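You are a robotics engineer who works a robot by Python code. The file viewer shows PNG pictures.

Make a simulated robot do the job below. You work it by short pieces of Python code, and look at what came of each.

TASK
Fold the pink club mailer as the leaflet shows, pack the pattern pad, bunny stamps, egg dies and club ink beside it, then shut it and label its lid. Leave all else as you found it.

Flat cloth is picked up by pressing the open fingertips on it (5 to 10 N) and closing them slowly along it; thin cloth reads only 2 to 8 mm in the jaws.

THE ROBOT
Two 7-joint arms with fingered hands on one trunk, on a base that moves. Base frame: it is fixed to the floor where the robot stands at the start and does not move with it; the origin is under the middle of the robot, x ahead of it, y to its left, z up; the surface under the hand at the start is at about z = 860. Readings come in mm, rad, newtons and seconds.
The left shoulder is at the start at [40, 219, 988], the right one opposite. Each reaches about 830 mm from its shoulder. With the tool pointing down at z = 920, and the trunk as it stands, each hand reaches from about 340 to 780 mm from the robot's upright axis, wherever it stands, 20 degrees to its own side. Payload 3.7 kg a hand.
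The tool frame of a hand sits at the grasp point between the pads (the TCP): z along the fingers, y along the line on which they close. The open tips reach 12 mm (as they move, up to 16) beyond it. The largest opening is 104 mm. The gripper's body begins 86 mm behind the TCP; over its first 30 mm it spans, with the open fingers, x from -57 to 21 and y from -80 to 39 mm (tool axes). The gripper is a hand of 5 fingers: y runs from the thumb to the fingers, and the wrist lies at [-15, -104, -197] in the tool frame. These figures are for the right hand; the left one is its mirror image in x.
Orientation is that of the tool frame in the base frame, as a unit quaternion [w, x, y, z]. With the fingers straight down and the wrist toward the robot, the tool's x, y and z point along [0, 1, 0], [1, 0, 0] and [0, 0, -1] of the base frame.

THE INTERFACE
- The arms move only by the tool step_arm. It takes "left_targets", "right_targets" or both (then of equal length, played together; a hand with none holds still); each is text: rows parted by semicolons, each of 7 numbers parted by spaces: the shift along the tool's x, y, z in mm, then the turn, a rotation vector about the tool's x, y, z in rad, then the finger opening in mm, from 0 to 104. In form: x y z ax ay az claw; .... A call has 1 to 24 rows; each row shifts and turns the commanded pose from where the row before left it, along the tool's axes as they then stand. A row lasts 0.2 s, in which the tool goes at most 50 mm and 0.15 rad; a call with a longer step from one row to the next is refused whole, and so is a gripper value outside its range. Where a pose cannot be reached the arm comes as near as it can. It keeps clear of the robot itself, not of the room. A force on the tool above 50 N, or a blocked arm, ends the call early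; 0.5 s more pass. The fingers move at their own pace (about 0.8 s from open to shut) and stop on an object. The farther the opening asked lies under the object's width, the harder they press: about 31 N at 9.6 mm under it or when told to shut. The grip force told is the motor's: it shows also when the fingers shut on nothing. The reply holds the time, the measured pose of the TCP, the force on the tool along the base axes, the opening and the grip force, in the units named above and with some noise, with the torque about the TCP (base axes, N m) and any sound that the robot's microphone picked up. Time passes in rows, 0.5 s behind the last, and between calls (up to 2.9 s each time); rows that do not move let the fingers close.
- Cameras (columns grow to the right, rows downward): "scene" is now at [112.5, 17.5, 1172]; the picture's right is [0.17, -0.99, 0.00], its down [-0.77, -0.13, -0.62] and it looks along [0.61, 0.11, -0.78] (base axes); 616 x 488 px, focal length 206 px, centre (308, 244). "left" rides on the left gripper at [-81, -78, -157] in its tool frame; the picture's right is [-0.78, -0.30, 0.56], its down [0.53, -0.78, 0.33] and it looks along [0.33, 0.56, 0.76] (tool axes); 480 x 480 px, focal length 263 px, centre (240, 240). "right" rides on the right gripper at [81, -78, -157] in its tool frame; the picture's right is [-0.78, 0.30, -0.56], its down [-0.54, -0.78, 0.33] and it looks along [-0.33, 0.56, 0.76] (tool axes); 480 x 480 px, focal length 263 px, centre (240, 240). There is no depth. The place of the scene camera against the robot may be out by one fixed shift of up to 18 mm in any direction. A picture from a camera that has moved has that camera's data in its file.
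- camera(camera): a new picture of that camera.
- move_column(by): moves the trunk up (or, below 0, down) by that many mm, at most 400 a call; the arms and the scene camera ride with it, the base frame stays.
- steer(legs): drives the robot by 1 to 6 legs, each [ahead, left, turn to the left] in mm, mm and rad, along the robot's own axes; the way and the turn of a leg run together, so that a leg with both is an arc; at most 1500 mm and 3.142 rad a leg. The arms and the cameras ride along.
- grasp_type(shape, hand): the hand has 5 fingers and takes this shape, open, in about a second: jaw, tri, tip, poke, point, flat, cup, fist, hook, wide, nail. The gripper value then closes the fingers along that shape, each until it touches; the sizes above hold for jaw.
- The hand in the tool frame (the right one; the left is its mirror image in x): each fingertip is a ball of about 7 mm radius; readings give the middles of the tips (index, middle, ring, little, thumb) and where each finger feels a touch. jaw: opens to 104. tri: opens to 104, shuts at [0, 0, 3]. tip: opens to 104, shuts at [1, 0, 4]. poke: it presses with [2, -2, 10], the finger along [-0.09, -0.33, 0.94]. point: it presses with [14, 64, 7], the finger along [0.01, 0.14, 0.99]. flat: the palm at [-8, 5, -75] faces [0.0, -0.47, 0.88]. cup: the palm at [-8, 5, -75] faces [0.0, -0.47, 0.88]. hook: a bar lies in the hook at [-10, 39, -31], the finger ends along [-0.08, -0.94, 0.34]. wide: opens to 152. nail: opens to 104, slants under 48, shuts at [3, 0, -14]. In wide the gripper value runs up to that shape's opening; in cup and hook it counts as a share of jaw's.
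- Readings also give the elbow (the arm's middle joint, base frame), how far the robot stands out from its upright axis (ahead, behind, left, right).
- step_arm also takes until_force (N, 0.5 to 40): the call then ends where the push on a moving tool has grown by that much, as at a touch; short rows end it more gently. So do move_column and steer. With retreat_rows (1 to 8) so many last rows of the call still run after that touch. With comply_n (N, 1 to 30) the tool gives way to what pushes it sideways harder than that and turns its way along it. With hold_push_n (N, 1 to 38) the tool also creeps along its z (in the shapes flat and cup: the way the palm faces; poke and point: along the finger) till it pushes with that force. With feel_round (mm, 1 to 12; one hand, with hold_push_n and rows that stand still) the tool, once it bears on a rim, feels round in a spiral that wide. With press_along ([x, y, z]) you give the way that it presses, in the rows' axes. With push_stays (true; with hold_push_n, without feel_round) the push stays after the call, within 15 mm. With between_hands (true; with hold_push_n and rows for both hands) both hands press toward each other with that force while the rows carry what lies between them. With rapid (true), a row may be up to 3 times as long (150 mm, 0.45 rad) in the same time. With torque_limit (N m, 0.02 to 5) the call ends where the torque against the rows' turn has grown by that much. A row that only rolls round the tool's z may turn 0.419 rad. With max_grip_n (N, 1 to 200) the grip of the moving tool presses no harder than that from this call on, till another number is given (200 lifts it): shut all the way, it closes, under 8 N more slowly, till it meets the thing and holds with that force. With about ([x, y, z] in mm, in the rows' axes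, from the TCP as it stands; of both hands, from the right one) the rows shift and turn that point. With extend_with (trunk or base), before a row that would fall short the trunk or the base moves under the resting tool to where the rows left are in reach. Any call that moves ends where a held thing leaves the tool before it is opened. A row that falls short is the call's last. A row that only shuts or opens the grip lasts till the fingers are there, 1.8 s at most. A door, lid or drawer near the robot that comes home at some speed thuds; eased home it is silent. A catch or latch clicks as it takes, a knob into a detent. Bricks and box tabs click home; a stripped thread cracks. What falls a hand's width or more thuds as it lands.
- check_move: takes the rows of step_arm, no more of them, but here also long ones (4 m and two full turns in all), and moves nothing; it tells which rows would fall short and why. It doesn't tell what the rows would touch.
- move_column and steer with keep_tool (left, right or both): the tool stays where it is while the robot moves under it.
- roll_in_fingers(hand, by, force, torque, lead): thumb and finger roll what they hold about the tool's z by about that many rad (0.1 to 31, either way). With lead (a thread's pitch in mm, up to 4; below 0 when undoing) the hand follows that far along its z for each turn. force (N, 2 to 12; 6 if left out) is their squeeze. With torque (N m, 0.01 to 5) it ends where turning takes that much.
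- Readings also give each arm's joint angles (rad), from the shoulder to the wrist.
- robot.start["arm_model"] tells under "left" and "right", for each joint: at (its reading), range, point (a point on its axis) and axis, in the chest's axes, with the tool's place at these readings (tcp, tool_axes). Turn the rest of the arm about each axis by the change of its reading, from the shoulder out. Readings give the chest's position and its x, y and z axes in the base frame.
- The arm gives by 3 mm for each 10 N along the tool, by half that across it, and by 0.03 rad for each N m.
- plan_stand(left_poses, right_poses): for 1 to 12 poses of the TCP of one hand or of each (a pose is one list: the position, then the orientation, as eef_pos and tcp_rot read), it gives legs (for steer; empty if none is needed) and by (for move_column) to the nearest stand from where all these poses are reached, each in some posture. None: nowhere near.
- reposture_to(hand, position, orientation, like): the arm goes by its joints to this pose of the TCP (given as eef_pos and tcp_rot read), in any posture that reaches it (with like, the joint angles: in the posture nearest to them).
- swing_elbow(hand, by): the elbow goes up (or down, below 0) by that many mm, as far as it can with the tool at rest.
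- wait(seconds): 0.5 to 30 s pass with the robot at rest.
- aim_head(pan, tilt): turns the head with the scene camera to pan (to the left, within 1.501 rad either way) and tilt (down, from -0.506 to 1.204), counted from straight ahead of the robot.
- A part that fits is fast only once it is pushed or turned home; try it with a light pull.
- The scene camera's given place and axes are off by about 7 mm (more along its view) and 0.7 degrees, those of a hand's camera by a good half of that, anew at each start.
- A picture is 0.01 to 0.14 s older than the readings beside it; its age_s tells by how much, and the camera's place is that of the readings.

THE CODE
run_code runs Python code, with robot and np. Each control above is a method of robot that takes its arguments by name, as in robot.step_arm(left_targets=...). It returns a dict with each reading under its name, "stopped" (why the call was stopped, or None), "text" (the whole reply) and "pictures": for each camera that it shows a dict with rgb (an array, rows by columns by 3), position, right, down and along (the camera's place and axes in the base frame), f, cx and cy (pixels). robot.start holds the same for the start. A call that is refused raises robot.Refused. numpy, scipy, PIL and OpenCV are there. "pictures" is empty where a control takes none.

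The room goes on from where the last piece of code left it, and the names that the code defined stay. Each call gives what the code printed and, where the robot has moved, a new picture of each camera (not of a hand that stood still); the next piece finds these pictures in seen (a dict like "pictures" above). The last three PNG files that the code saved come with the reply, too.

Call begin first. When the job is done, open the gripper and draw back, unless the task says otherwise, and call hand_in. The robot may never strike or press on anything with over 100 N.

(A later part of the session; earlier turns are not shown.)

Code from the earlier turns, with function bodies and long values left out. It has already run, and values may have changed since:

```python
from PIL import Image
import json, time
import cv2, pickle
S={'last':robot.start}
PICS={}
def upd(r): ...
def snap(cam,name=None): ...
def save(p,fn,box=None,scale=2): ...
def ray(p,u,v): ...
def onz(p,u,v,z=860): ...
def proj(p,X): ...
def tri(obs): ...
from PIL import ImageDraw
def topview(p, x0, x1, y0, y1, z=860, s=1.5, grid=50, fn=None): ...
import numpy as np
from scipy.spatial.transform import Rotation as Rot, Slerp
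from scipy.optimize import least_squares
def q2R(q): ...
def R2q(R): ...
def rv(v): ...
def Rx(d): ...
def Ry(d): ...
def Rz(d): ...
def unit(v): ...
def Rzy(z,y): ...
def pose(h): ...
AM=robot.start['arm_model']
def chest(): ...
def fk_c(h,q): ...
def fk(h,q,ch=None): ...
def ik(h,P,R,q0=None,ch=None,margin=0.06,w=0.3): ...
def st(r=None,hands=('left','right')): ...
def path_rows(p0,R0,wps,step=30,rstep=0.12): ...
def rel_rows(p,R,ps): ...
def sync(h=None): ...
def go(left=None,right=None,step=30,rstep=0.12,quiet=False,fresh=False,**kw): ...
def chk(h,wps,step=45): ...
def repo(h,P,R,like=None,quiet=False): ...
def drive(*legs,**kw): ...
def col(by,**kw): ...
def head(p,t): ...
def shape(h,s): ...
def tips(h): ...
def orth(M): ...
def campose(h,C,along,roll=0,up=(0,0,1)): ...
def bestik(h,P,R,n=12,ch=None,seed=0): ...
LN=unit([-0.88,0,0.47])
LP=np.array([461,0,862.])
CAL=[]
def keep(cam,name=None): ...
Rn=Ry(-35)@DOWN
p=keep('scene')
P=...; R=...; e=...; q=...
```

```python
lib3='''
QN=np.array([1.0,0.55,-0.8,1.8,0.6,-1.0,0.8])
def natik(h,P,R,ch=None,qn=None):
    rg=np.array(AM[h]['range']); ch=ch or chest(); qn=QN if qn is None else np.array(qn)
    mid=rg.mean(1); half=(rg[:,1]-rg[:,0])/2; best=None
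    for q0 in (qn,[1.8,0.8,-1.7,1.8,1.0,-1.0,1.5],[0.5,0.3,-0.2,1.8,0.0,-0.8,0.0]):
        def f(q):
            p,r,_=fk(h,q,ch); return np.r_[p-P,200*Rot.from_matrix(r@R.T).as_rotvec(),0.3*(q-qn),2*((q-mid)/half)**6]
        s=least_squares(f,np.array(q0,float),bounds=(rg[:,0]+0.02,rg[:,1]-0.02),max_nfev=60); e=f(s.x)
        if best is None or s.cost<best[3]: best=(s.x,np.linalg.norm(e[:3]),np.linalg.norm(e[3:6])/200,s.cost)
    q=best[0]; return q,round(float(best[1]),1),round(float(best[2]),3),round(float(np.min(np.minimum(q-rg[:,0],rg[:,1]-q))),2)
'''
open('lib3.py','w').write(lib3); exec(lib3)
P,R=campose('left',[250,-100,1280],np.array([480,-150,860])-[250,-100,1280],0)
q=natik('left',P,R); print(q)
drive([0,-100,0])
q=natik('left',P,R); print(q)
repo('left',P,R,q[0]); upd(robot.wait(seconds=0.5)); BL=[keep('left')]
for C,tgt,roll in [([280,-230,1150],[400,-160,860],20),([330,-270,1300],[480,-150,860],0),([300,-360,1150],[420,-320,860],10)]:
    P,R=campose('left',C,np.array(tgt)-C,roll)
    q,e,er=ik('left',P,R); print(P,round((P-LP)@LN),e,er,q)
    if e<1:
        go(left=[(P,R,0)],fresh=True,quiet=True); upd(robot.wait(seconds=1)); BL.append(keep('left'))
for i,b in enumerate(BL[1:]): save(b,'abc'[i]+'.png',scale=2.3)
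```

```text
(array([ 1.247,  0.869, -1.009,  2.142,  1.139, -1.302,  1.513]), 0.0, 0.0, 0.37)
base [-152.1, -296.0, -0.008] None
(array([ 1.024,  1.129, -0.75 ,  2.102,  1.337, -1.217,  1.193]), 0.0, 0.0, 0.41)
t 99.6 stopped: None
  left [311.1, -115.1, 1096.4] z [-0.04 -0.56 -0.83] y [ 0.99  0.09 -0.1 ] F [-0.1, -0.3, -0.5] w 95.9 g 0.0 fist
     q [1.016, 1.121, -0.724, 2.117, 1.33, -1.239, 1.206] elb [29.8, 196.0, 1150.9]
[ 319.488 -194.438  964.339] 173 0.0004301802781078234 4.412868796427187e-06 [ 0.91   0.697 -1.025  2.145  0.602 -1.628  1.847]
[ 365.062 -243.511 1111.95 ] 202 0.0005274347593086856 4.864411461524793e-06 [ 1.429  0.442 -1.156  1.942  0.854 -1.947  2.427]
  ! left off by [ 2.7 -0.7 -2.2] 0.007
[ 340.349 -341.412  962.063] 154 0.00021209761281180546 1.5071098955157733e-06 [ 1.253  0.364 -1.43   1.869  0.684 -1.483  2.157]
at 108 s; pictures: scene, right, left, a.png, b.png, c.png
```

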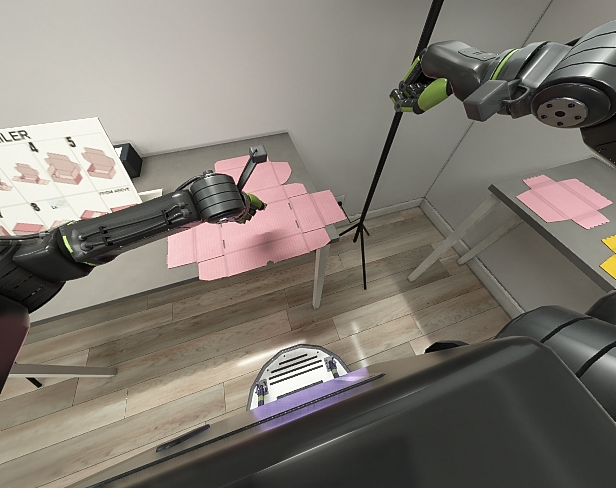

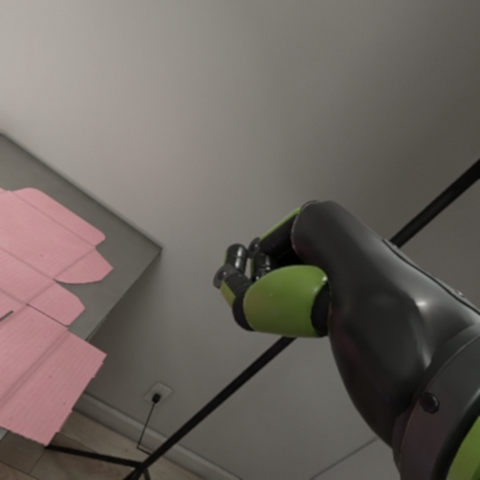

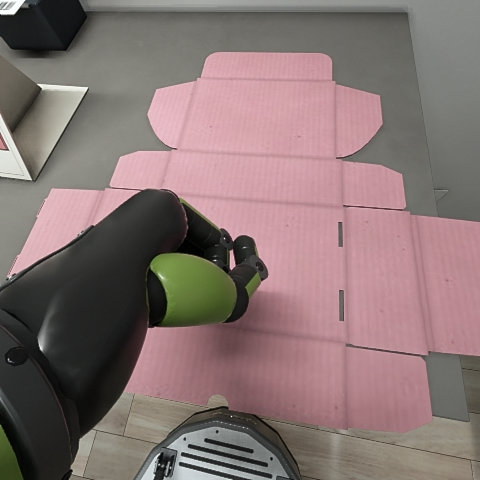

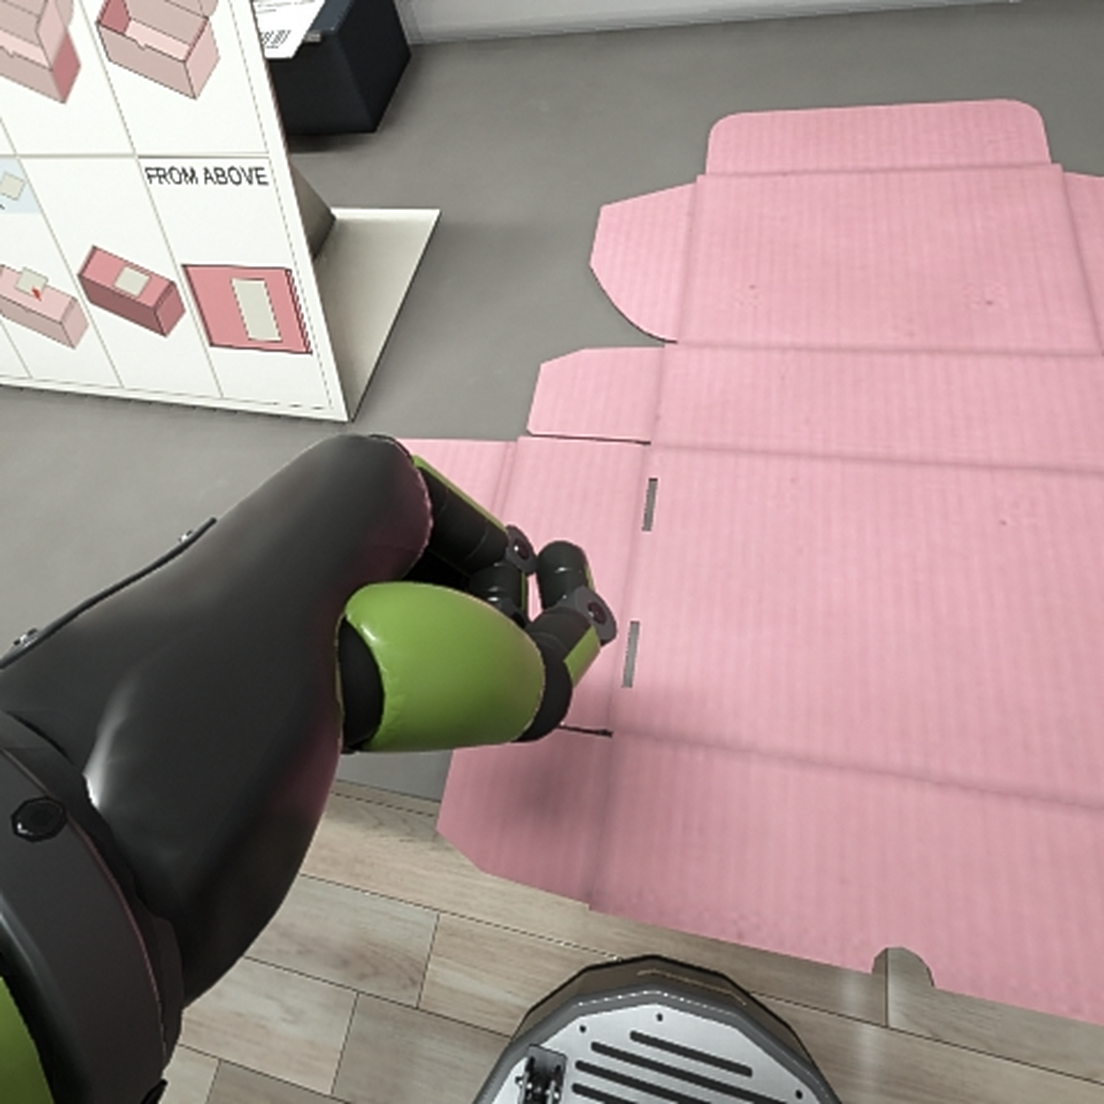

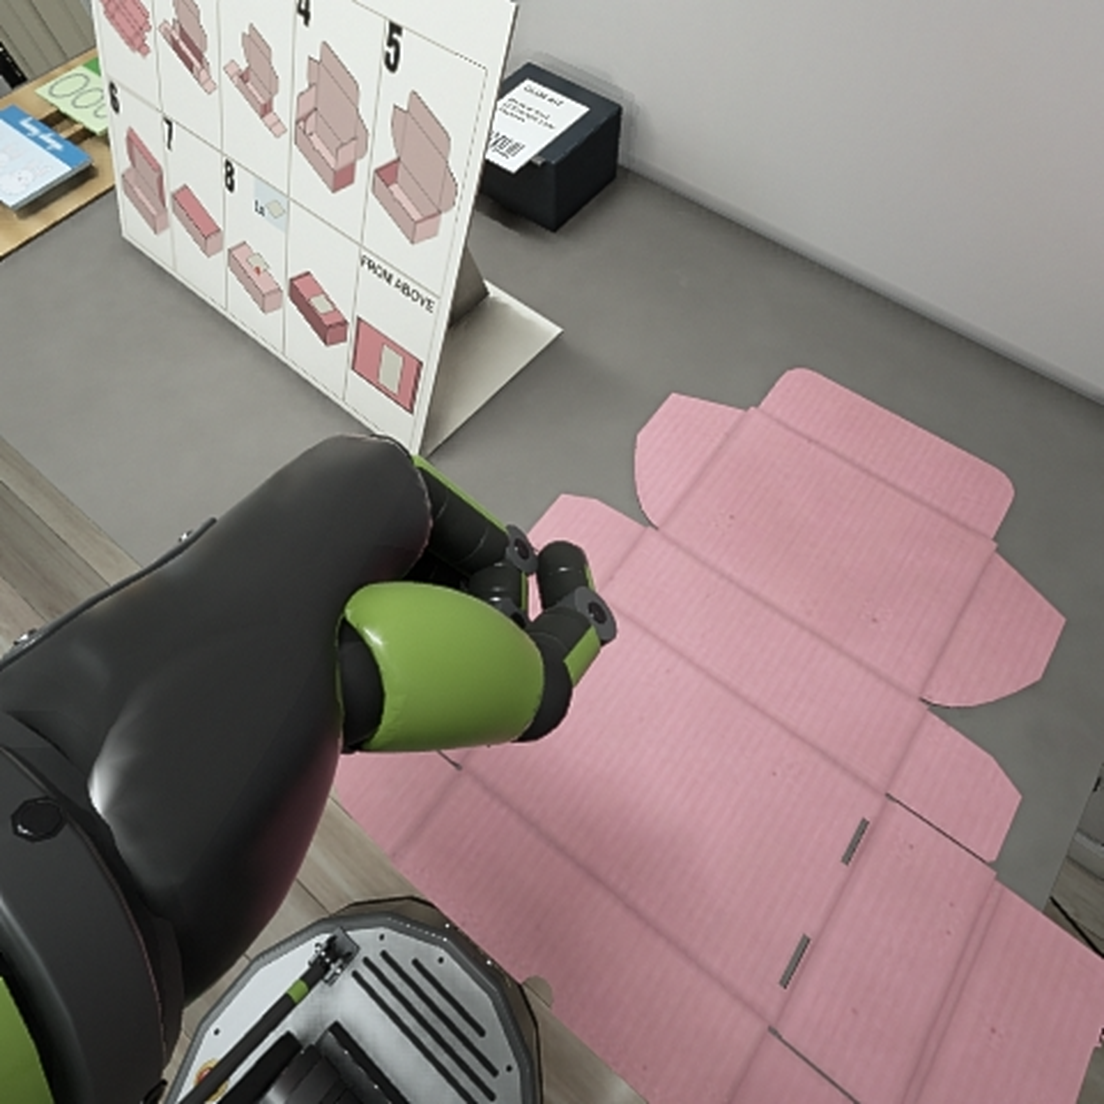

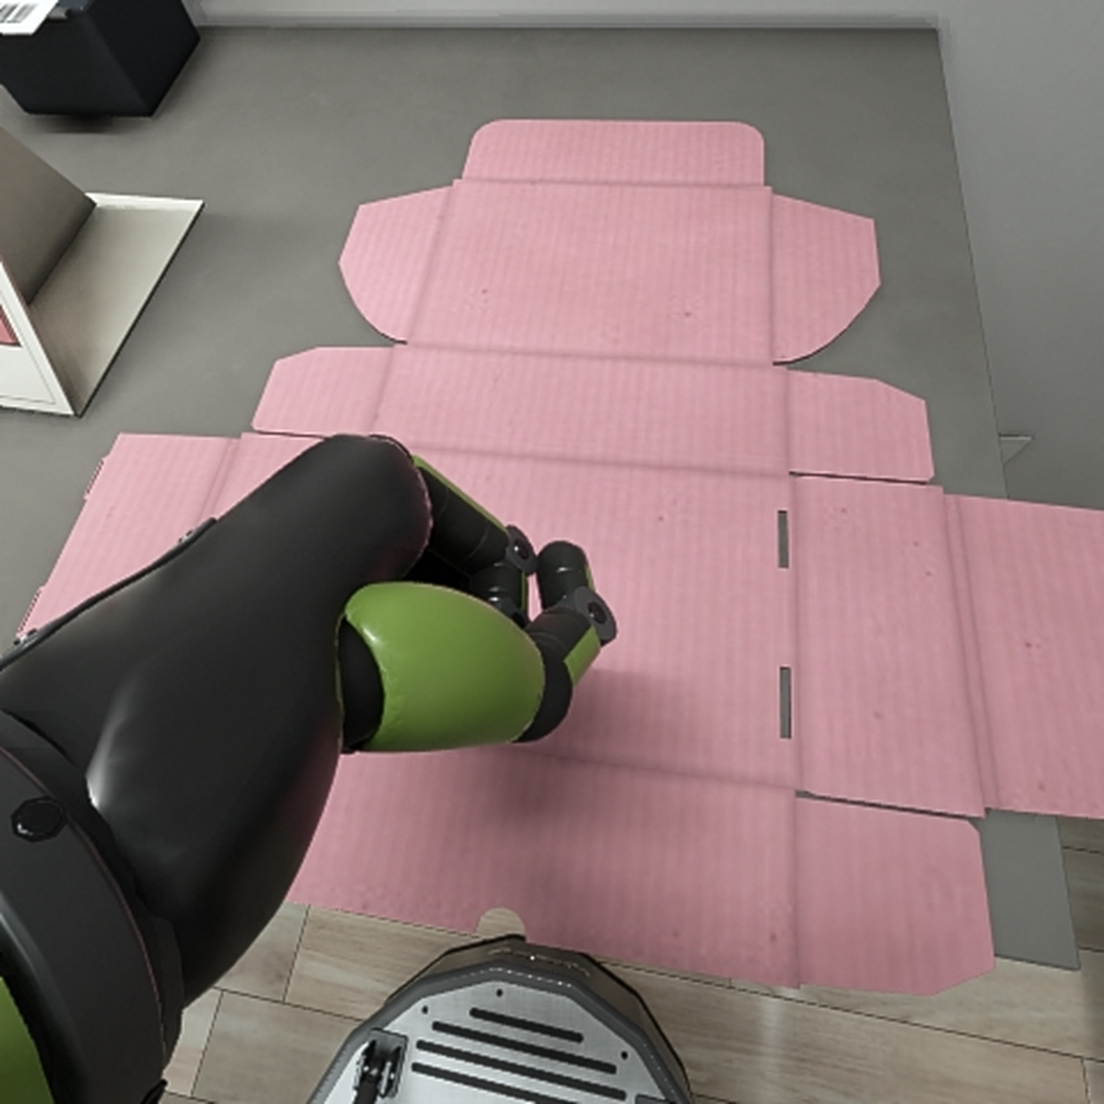

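```python
go(left=[([300,-100,1150],pose('left')[1],0),([230,60,1250],Rz(-20)@Rn,0)],fresh=True,quiet=True)
for pn,tl in[(0.0,0.8),(0.5,0.7)]:
    head(pn,tl); keep('scene')
col(-180)
for pn,tl in[(0.5,0.5),(-0.3,0.7),(0.0,0.8)]:
    head(pn,tl); keep('scene')
for k in ('scene','left','right'):
    q=dict(robot.start['pictures'][k]); q['cam']=k; q['base']=robot.start['robot x, y, heading']; CAL.append(q)
for n,k in(('h_r','scene'),('h_l','scene'),('h_r2','scene'),('h_l2','scene'),('R0','right'),('L0','left')):
    q=dict(PICS[n]); q['cam']=k; q['base']=robot.start['robot x, y, heading']; CAL.append(q)
pickle.dump(CAL,open('cal.pkl','wb')); print([(i,c['cam']) for i,c in enumerate(CAL)])
```

```text
! left off by [3.2 3.1 0. ] 0.006
chest [-152.0, -299.2, 1032.3] None
[(0, 'left'), (1, 'right'), (2, 'left'), (3, 'left'), (4, 'left'), (5, 'scene'), (6, 'left'), (7, 'left'), (8, 'left'), (9, 'left'), (10, 'left'), (11, 'left'), (12, 'left'), (13, 'left'), (14, 'left'), (15, 'left'), (16, 'right'), (17, 'left'), (18, 'right'), (19, 'right'), (20, 'right'), (21, 'right'), (22, 'right'), (23, 'right'), (24, 'scene'), (25, 'scene'), (26, 'scene'), (27, 'scene'), (28, 'left'), (29, 'right'), (30, 'left'), (31, 'left'), (32, 'left'), (33, 'left'), (34, 'scene'), (35, 'scene'), (36, 'scene'), (37, 'scene'), (38, 'scene'), (39, 'scene'), (40, 'left'), (41, 'right'), (42, 'scene'), (43, 'scene'), (44, 'scene'), (45, 'scene'), (46, 'right'), (47, 'left')]
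at 123 s; pictures: scene, right, left
```

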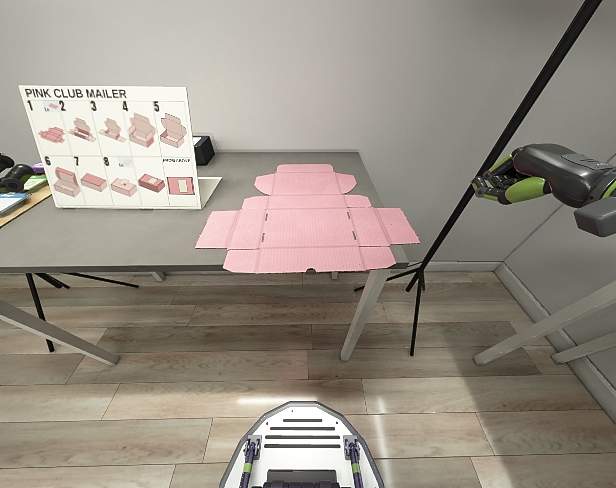

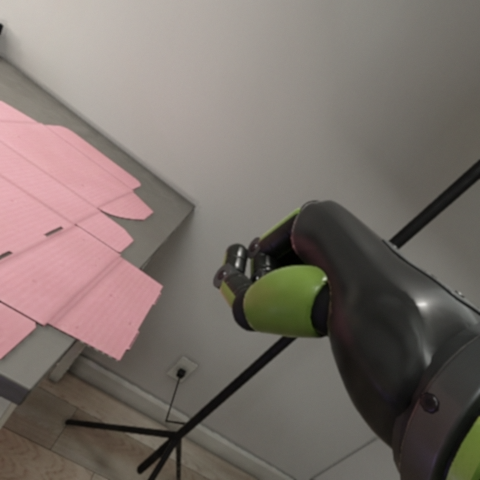

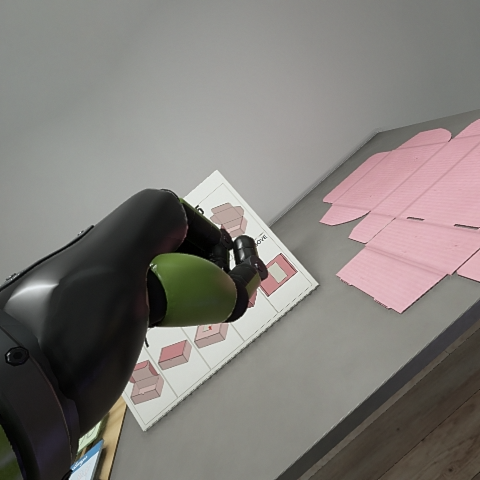

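```python
def camM(p): return np.stack([p['right'],p['down'],p['along']],1)
def corr(p,cam,par=None):
    par=PAR if par is None else par
    a=par[cam]; M=camM(p); q=dict(p)
    pos=np.array(p['position'])+M@a[:3]
    if cam=='scene': pos=pos+a[6:9]
    M=M@rv(a[3:6]/1000)
    q['position']=pos;q['right'],q['down'],q['along']=M.T; return q
PAR={'scene':np.zeros(9),'left':np.zeros(6),'right':np.zeros(6)}
PL={'leaf':dict(o=np.array([606,410,1134.])+[5,10,10],u=np.array([0,-1,0.]),v=unit([-145,0,-272.]),W=440,H=330),
    'blank':dict(o=np.array([800,0,862.]),u=np.array([0,-1,0.]),v=np.array([-1,0,0.]),W=640,H=600)}
def rect(p,pl):
    U,V=np.meshgrid(np.arange(pl['W']),np.arange(pl['H']))
    P=pl['o']+U[...,None]*pl['u']+V[...,None]*pl['v']
    w=(P-p['position'])@p['along']; uv=proj(p,P).astype(np.float32); uv[w<20]=-100
    im=cv2.remap(np.ascontiguousarray(p['rgb']),uv[...,0]-.5,uv[...,1]-.5,cv2.INTER_CUBIC)
    return cv2.GaussianBlur(im.astype(np.float32).mean(2) if pl is PL['leaf'] else im[...,0].astype(np.float32),(0,0),1.3)
def match(refs,pn,win,hw=20,thr=0.85):
    pl=PL[pn]; RI=[rect(corr(c,c['cam']),pl) for c in CAL]; tracks=[]; used=[]
    for ri in refs:
        ref=RI[ri]; m=(ref>60).astype(np.uint8); m=cv2.erode(m,np.ones((9,9),np.uint8)) if pn=='blank' else cv2.erode((cv2.GaussianBlur(ref,(0,0),8)>110).astype(np.uint8),np.ones((25,25),np.uint8))
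        pts=cv2.goodFeaturesToTrack(ref,60,0.02,22,mask=m,blockSize=9).reshape(-1,2).astype(int)
        for u,v in pts:
            if min(u,v)<hw or u>=pl['W']-hw or v>=pl['H']-hw: continue
            if any(abs(u-a)+abs(v-b)<20 for a,b in used): continue
            T=ref[v-hw:v+hw+1,u-hw:u+hw+1]
            if T.min()<3: continue
            obs=[]
            for i,I in enumerate(RI):
                u0,v0=max(0,u-hw-win),max(0,v-hw-win); J=I[v0:v+hw+win+1,u0:u+hw+win+1]
                s=cv2.matchTemplate(J,T,cv2.TM_CCOEFF_NORMED); _,mx,_,(a,b)=cv2.minMaxLoc(s)
                if mx<thr or a in(0,s.shape[1]-1) or b in(0,s.shape[0]-1): continue
                if J[b:b+2*hw+1,a:a+2*hw+1].min()<3: continue
                da=0.5*(s[b,a-1]-s[b,a+1])/(s[b,a-1]-2*s[b,a]+s[b,a+1]); db=0.5*(s[b-1,a]-s[b+1,a])/(s[b-1,a]-2*s[b,a]+s[b+1,a])
                X=pl['o']+(u0+a+hw+da)*pl['u']+(v0+b+hw+db)*pl['v']
                obs.append((i,proj(corr(CAL[i],CAL[i]['cam']),X)))
            if len(obs)>=5: tracks.append((pl['o']+u*pl['u']+v*pl['v'],obs,pn)); used.append((u,v))
    return tracks
from scipy.sparse import lil_matrix
def BA(tracks):
    n=len(CAL); X0=np.array([t[0] for t in tracks])
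    ii=np.array([i for t in tracks for i,_ in t[1]]); jj=np.array([j for j,t in enumerate(tracks) for _ in t[1]]); uv=np.array([o for t in tracks for _,o in t[1]])
    def unpack(x): return {'scene':x[:9],'left':x[9:15],'right':x[15:21]},x[21:21+6*n].reshape(n,6),x[21+6*n:].reshape(-1,3)
    f_=np.array([c['f'] for c in CAL]); cc=np.array([[c['cx'],c['cy']] for c in CAL])
    def f(x):
        par,e,X=unpack(x); cs=[corr(c,c['cam'],par) for c in CAL]
        pos=np.array([c['position'] for c in cs])+e[:,:3]; M=Rot.from_rotvec(e[:,3:]/1000).as_matrix()@np.array([camM(c) for c in cs])
        Y=np.einsum('nij,ni->nj',M[ii],X[jj]-pos[ii]); r=(cc[ii]+f_[ii,None]*Y[:,:2]/Y[:,2:]-uv)/0.4
        return np.r_[r.ravel(),(e/[0.7,0.7,0.7,1.5,1.5,1.5]).ravel(),x[:21]/np.array([7,7,7,12,12,12,10,10,10]+[4,4,4,7,7,7]*2)]
    x0=np.r_[PAR['scene'],PAR['left'],PAR['right'],np.zeros(6*n),X0.ravel()]
    Sp=lil_matrix((2*len(ii)+6*n+21,len(x0)),dtype=int)
    for k,(i,j) in enumerate(zip(ii,jj)):
        Sp[2*k:2*k+2,:21]=1; Sp[2*k:2*k+2,21+6*i:27+6*i]=1; Sp[2*k:2*k+2,21+6*n+3*j:24+6*n+3*j]=1
    for k in range(6*n): Sp[2*len(ii)+k,21+k]=1
    for k in range(21): Sp[2*len(ii)+6*n+k,k]=1
    s=least_squares(f,x0,jac_sparsity=Sp,loss='soft_l1',f_scale=2.0,max_nfev=60,x_scale='jac')
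    par,e,X=unpack(s.x); r=np.linalg.norm(f(s.x)[:2*len(ii)].reshape(-1,2),axis=1)*0.4
    return par,e,X,r,ii,jj
t0=time.time()
bi=[i for i,c in enumerate(CAL) if any(c is b for b in BL)]; print(bi)
for it,win in enumerate((28,8)):
    tr=match([4,3,2,6],'leaf',win)+match(bi[::-1],'blank',win,thr=0.9)
    PAR,e,X,r,ii,jj=BA(tr); print(len(tr),len(r),np.median(r),PAR,time.time()-t0)
    L=X[[t[2]=='leaf' for t in tr]]; B=X[[t[2]=='blank' for t in tr]]
    c=L.mean(0); nn=np.linalg.svd(L-c)[2][2]; nn*=np.sign(nn[2]); print('leaf',c,nn,np.std((L-c)@nn),'blank z',np.percentile(B[:,2],[10,25,50,75,90]))
    pl=PL['leaf']; pl['o']=pl['o']-nn*((pl['o']-c)@nn); pl['u']=unit(pl['u']-nn*(pl['u']@nn)); pl['v']=np.cross(pl['u'],nn); 
    if pl['v'][2]>0: pl['v']*=-1
    PL['blank']['o'][2]=np.median(B[:,2])
for i,c in enumerate(CAL): print(i,c['cam'],(ii==i).sum(),round(np.median(r[ii==i]),2) if (ii==i).any() else None,np.round(e[i],1))
```

```text
[30, 31, 32, 33]
102 2543 0.1278533644130052 {'scene': array([ 7.024, -4.186,  8.741,  2.22 ,  1.759, -6.101,  3.581, -6.868, -6.038]), 'left': array([-1.287, -0.728,  0.789, -0.869, -2.439, -2.799]), 'right': array([ 1.852, -5.069, -3.269,  0.672, -0.472, -0.541])} 14.269625902175903
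leaf [ 558.243  176.55  1019.056] [-0.866  0.015  0.499] 0.7893788579352009 blank z [862.723 862.844 863.01  863.325 863.6  ]
108 2840 0.09372545875214819 {'scene': array([ 6.979, -4.291,  8.331,  2.73 ,  1.857, -5.58 ,  3.489, -6.805, -6.843]), 'left': array([-1.455, -0.633,  0.855, -0.836, -2.219, -2.344]), 'right': array([ 1.686, -5.051, -3.245,  0.278, -0.282, -0.115])} 45.49321484565735
leaf [ 558.241  177.001 1018.782] [-0.866  0.016  0.501] 0.10867312552907343 blank z [862.46  862.617 862.806 863.095 863.355]
0 left 60 0.07 [-0.2  0.2  0.2 -0.8  0.2  0.1]
1 right 65 0.13 [-0.1  0.3 -0.   0.8  1.3 -0.8]
2 left 61 0.11 [ 0.8  0.5 -0.3  0.3 -0.1  0.5]
3 left 60 0.11 [-0.2  0.7  0.4  0.9  0.1 -0.4]
4 left 59 0.08 [ 0.2 -0.4  0.6  0.2 -0.6  0.5]
5 scene 98 0.1 [-0.  -0.  -0.1 -0.2  0.   0.1]
6 left 53 0.14 [ 0.3  0.1  0.3 -0.2  0.2 -0.5]
7 left 20 0.13 [-0.  -0.2 -0.5 -0.2  0.1  0.4]
8 left 59 0.09 [ 0.3 -0.7 -0.9  0.4  0.5  0.3]
9 left 83 0.08 [-0.2  0.3  0.3 -0.6  0.1 -0.1]
10 left 62 0.09 [-0.  -0.4  0.2  0.5 -0.2 -0.3]
11 left 65 0.08 [ 0.2  0.4 -0.1  1.6  0.5  0.5]
12 left 74 0.1 [-1.   0.7 -0.1  1.2  1.1  0.1]
13 left 0 None [0. 0. 0. 0. 0. 0.]
14 left 0 None [0. 0. 0. 0. 0. 0.]
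15 left 0 None [0. 0. 0. 0. 0. 0.]
16 right 65 0.13 [-0.2  0.4  0.   0.7  1.2 -0.9]
17 left 45 0.06 [ 0.7  0.1  0.1 -0.2 -0.5  1.3]
18 right 25 0.15 [ 0.1 -0.2  0.7 -1.4 -1.4  0.6]
19 right 49 0.1 [-0.4  0.1 -0.   0.6 -0.4  0.3]
20 right 60 0.1 [ 0.5 -0.6  0.3 -0.1 -0.5 -1.5]
21 right 61 0.11 [-1.  -1.   0.6 -0.9 -0.3  1. ]
22 right 57 0.15 [-0.1  0.2 -0.2 -2.1  0.5 -0.6]
23 right 24 0.13 [-0.1 -0.3 -1.5  0.1  0.9 -0.7]
24 scene 99 0.08 [ 0.  -0.  -0.1 -0.1  0.1 -0. ]
25 scene 100 0.09 [ 0.2  0.1 -0.  -0.1  0.  -0.2]
26 scene 101 0.08 [-0.1  0.1  0.1 -0.1  0.2  0.1]
27 scene 90 0.08 [ 0.2 -0.1  0.   0.1 -0.   0.2]
28 left 53 0.09 [-0.3 -0.5 -0.3 -0.9  0.7 -0.6]
29 right 13 0.1 [-0.   0.4 -0.6  1.   0.7  0.4]
30 left 50 0.1 [-0.1  0.1 -0.3 -0.5 -0.9 -0.4]
31 left 34 0.11 [ 0.1  0.3 -0.4  0.4 -0.5 -0.5]
32 left 69 0.08 [-0.2 -0.1  0.7  0.2 -0.5  0.1]
33 left 27 0.12 [-0.4  0.1  0.3  0.5 -0.7  1.1]
34 scene 105 0.09 [ 0.3 -0.2 -0.1  0.2 -0.   0.4]
35 scene 96 0.08 [-0.  -0.1  0.  -0.   0.1  0.1]
36 scene 99 0.09 [ 0.1 -0.1  0.   0.   0.2  0.3]
37 scene 64 0.13 [ 0.1 -0.4  0.1  0.3 -0.   1. ]
38 scene 105 0.1 [0.2 0.1 0.2 0.1 0.1 0.2]
39 scene 103 0.11 [-0.2  0.2  0.  -0.3 -0.3 -0.9]
40 left 17 0.18 [ 0.5 -0.5  0.1 -0.9  0.2 -0.5]
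41 right 25 0.27 [ 0.2  0.2  0.7  0.1 -1.7  0.2]
42 scene 53 0.12 [-0.3  0.2 -0.  -0.2 -0.3 -0.3]
43 scene 68 0.09 [-0.2 -0.1 -0.1 -0.2 -0.2 -0.5]
44 scene 94 0.08 [-0.1  0.2 -0.1 -0.4 -0.2 -0.3]
45 scene 94 0.07 [-0.1  0.1 -0.1 -0.   0.1 -0.2]
46 right 40 0.11 [ 0.3 -0.6 -0.4  0.8 -0.8  0.9]
47 left 36 0.07 [ 0.2  0.2 -0.3  0.5  0.1  0.2]
at 123 s; pictures: none, as the robot has not moved
```

```python
pickle.dump(PAR,open('par.pkl','wb'))
def snap(cam,name=None):
    r=robot.camera(camera=cam); p=corr(r['pictures'][cam],cam); p['cam']=cam
    if name: PICS[name]=p
    return p
def cs(cam): 
    p=corr(seen[cam],cam); p['cam']=cam; return p
def warp(p,x0,x1,y0,y1,z,s):
    H=int((x1-x0)*s);W=int((y1-y0)*s)
    xs=x1-(np.arange(H)+.5)/s; ys=y1-(np.arange(W)+.5)/s
    X,Y=np.meshgrid(xs,ys,indexing='ij'); P=np.stack([X,Y,np.full_like(X,z)],-1)
    uv=proj(p,P).astype(np.float32); uv[(P-p['position'])@p['along']<5]=-99
    return cv2.remap(np.ascontiguousarray(p['rgb']),uv[...,0]-.5,uv[...,1]-.5,cv2.INTER_CUBIC),uv
def gridim(im,x0,x1,y0,y1,s,grid):
    im=Image.fromarray(im);d=ImageDraw.Draw(im,'RGBA');W,H=im.size
    for x in range(int(np.ceil(x0/grid))*grid,int(x1)+1,grid):
        v=(x1-x)*s; d.line([(0,v),(W,v)],fill=(0,0,255,50)); d.text((2,v-11),str(x),fill=(0,0,160,255))
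    for y in range(int(np.ceil(y0/grid))*grid,int(y1)+1,grid):
        u=(y1-y)*s; d.line([(u,0),(u,H)],fill=(0,0,255,50)); d.text((u+2,2),str(y),fill=(0,0,160,255))
    return im
def topview(p,x0,x1,y0,y1,z=863,s=1.5,grid=50,fn=None):
    im=gridim(warp(p,x0,x1,y0,y1,z,s)[0],x0,x1,y0,y1,s,grid)
    if fn: im.save(fn)
    return im
# blank-aligned fused view
HM=np.zeros((480,480),np.uint8); cv2.fillPoly(HM,[np.array([[0,280],[100,215],[150,180],[190,185],[275,240],[275,290],[235,335],[150,335],[90,440],[80,480],[0,480]])],1)
acc=0;ws=0; box=(215,785,-610,-20)
for i in (30,31,32,33,3,12,28):
    c=corr(CAL[i],'left'); M=Rot.from_rotvec(e[i,3:]/1000).as_matrix()@camM(c); c['position']=c['position']+e[i,:3]; c['right'],c['down'],c['along']=M.T
    im,uv=warp(c,*box,862.8,2.5)
    ok=(uv[...,0]>2)&(uv[...,0]<478)&(uv[...,1]>2)&(uv[...,1]<478)&(cv2.remap(HM,uv[...,0],uv[...,1],cv2.INTER_NEAREST)==0)
    J=np.abs(np.gradient(uv[...,0],axis=0)*np.gradient(uv[...,1],axis=1)-np.gradient(uv[...,1],axis=0)*np.gradient(uv[...,0],axis=1))
    w=ok*J**2; acc=acc+im*w[...,None]; ws=ws+w
FU=(acc/np.maximum(ws,1e-9)[...,None]).clip(0,255).astype(np.uint8)
gridim(FU,*box,2.5,50).save('a.png')
```

```text
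at 123 s; pictures: a.png
```

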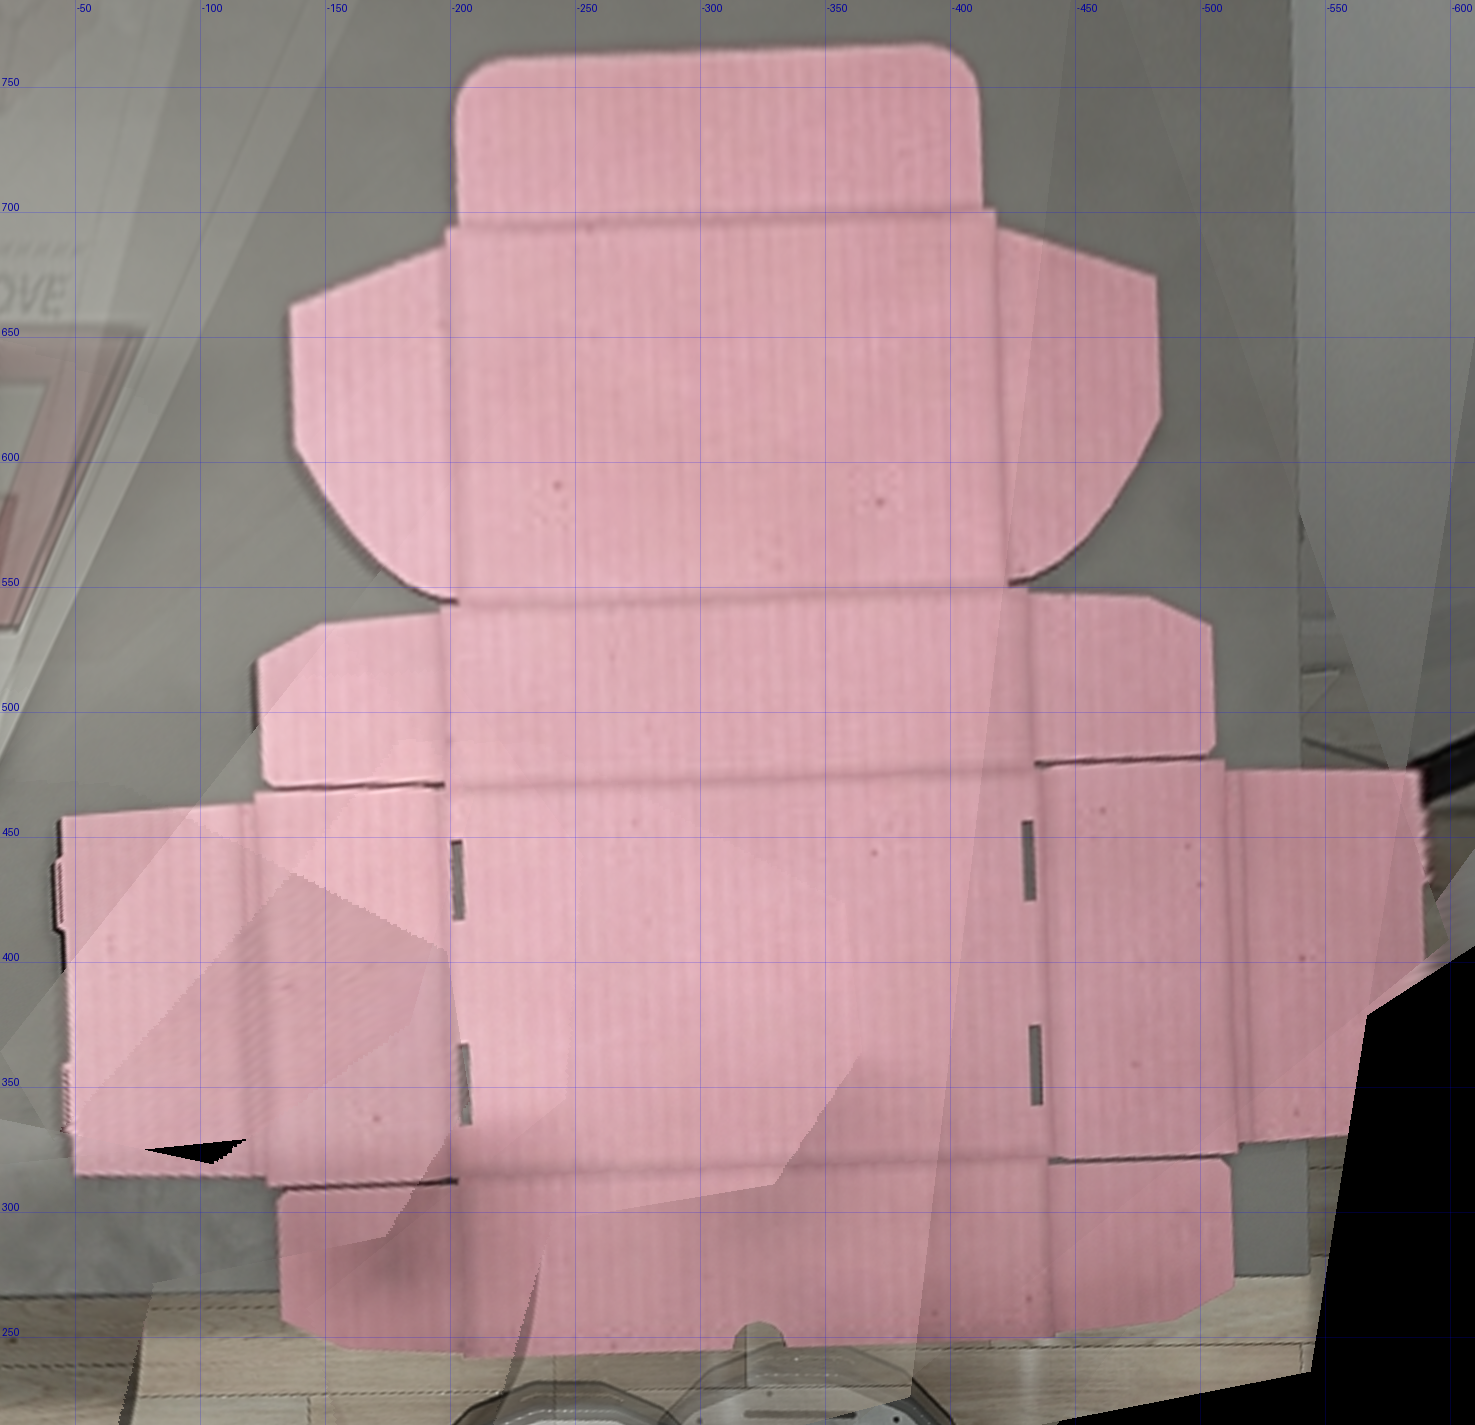

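```python
col(80)
# right hand in front of the head, thumb side toward the camera
R=Rzy([0,0.5,-0.85],[0,1,0])
P=np.array([230,-290,1120.])
q=natik('right',P,R); print(q)
go(left=[([200,120,1200],Rz(-10)@Rn,0)],fresh=True,quiet=True)
go(right=[([260,-420,1150],Rz(45)@Rn,0),(P,R,0)],fresh=True)
head(-0.1,0.35)
SH={}
ims=[]
for s,g in (('flat',104),('point',104),('poke',104),('hook',104),('jaw',104),('jaw',0),('nail',40),('nail',0),('tip',20),('wide',152),('cup',104),('fist',0)):
    if S['last']['right_shape']!=s: shape('right',s)
    if s in('jaw','nail','tip'): go(right=[(P,R,g,5)],quiet=True)
    p=snap('scene'); SH[(s,g)]=(p,pose('right'),np.array(S['last']['right_fingertips']),snap('right')); print(s,g,S['last']['right_fingertips'])
    c=proj(p,pose('right')[0]+pose('right')[1]@[0,0,-60])
    im=Image.fromarray(p['rgb']).crop((int(c[0]-90),int(c[1]-75),int(c[0]+90),int(c[1]+75))).resize((540,450),Image.LANCZOS); ImageDraw.Draw(im).text((5,5),s+str(g),fill=(255,0,0)); ims.append(im)
def mosaic(ims,nx,fn):
    w=max(i.width for i in ims);h=max(i.height for i in ims);ny=-(-len(ims)//nx); M=Image.new('RGB',(w*nx,h*ny))
    for k,i in enumerate(ims): M.paste(i,(w*(k%nx),h*(k//nx)))
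    M.save(fn)
mosaic(ims[:6],3,'a.png'); mosaic(ims[6:],3,'b.png')
```

```text
chest [-152.4, -300.7, 1112.2] None
(array([ 1.181,  0.466, -0.589,  1.919,  1.787, -1.285, -0.247]), 0.0, 0.0, 0.59)
t 130.5 stopped: None
  right [229.5, -290.4, 1119.4] z [-0.    0.51 -0.86] y [-0.01  0.86  0.51] F [-0.4, 0.2, 0.0] w 0.0 g 0.1 fist
     q [1.84, 0.803, -1.487, 1.929, 2.466, -0.712, -0.663] elb [112.3, -736.4, 1176.0]
  * right joints allow a turn about the tool's z of [1.222, -2.793]
right flat [[11.6, 92.8, -20.9], [-9.6, 99.4, -12.0], [-32.1, 90.0, -15.0], [-56.1, 67.7, -28.0], [43.8, 55.6, -46.9]] 96.0 None
flat 104 [[11.6, 92.8, -20.9], [-9.6, 99.4, -12.0], [-32.1, 90.0, -15.0], [-56.1, 67.7, -28.0], [43.8, 55.6, -46.9]]
right point [[13.8, 66.9, -1.4], [-9.5, -8.5, -55.2], [-25.6, -9.8, -58.4], [-38.0, -10.8, -62.2], [19.6, 32.8, -25.9]] 0.0 None
point 104 [[13.8, 66.9, -1.4], [-9.5, -8.5, -55.2], [-25.6, -9.8, -58.4], [-38.0, -10.8, -62.2], [19.6, 32.8, -25.9]]
right poke [[2.8, 4.0, 5.2], [-8.3, -3.0, -45.4], [-25.0, -7.6, -49.0], [-38.5, -7.2, -55.8], [10.7, 0.5, -39.5]] 0.0 None
poke 104 [[2.8, 4.0, 5.2], [-8.3, -3.0, -45.4], [-25.0, -7.6, -49.0], [-38.5, -7.2, -55.8], [10.7, 0.5, -39.5]]
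right hook [[8.6, 36.0, -13.6], [-9.8, 39.8, -8.3], [-27.9, 34.7, -15.2], [-47.8, 24.5, -29.7], [49.0, 49.1, -42.7]] 40.1 None
hook 104 [[8.6, 36.0, -13.6], [-9.8, 39.8, -8.3], [-27.9, 34.7, -15.2], [-47.8, 24.5, -29.7], [49.0, 49.1, -42.7]]
right jaw [[6.5, 57.5, 3.8], [-10.5, 55.9, 4.5], [-26.5, 55.5, -0.1], [-43.3, 55.6, -17.9], [9.2, -54.4, 2.2]] 95.9 None
jaw 104 [[5.4, 58.8, 3.0], [-11.1, 59.3, 3.6], [-27.0, 59.4, 0.1], [-42.8, 57.5, -18.4], [-0.6, -58.9, 1.9]]
jaw 0 [[6.5, 3.0, 3.9], [-11.7, 0.9, 2.2], [-26.4, 2.8, 0.2], [-43.3, 6.0, -11.8], [-0.9, 1.7, -0.5]]
right nail [[1.8, 55.2, 3.5], [-8.2, -5.8, -43.3], [-24.6, -8.2, -53.3], [-35.5, -10.2, -57.9], [0.1, -51.0, 3.8]] 96.5 None
nail 40 [[0.4, 27.6, -13.7], [-9.6, -4.6, -46.7], [-25.0, -7.2, -55.0], [-36.9, -9.2, -62.2], [0.9, -28.1, -15.0]]
nail 0 [[3.7, 2.9, -14.7], [-8.8, -4.0, -54.1], [-25.0, -6.7, -61.7], [-35.7, -8.2, -66.5], [2.3, -6.8, -14.3]]
right tip [[0.8, 53.9, 3.7], [-8.9, -4.3, -47.9], [-25.1, -7.7, -58.5], [-36.5, -8.6, -64.5], [0.0, -55.7, 3.0]] 94.7 None
tip 20 [[0.1, 17.1, 4.6], [-8.8, -4.0, -47.4], [-25.2, -6.5, -56.2], [-36.6, -8.2, -62.0], [-0.5, -18.6, 2.4]]
right wide [[4.9, 78.5, -11.5], [-10.1, 77.6, -10.5], [-28.3, 75.4, -12.5], [-46.6, 68.0, -27.3], [-1.9, -82.0, -12.3]] 146.9 None
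wide 152 [[4.9, 78.5, -11.5], [-10.1, 77.6, -10.5], [-28.3, 75.4, -12.5], [-46.6, 68.0, -27.3], [-1.9, -82.0, -12.3]]
right cup [[18.2, 98.0, -27.2], [-10.4, 107.4, -22.4], [-37.5, 101.8, -27.6], [-59.9, 78.1, -37.3], [57.7, 35.3, -33.5]] 56.9 None
cup 104 [[18.2, 98.0, -27.2], [-10.4, 107.4, -22.4], [-37.5, 101.8, -27.6], [-59.9, 78.1, -37.3], [57.7, 35.3, -33.5]]
right fist [[6.2, -4.8, -56.5], [-9.6, -8.2, -52.4], [-25.3, -11.6, -56.6], [-38.2, -9.7, -59.4], [20.3, 21.9, -19.9]] 0.0 None
fist 0 [[6.2, -4.8, -56.5], [-9.6, -8.2, -52.4], [-25.3, -11.6, -56.6], [-38.2, -9.7, -59.4], [20.3, 21.9, -19.9]]
at 159 s; pictures: scene, right, left, a.png, b.png
```

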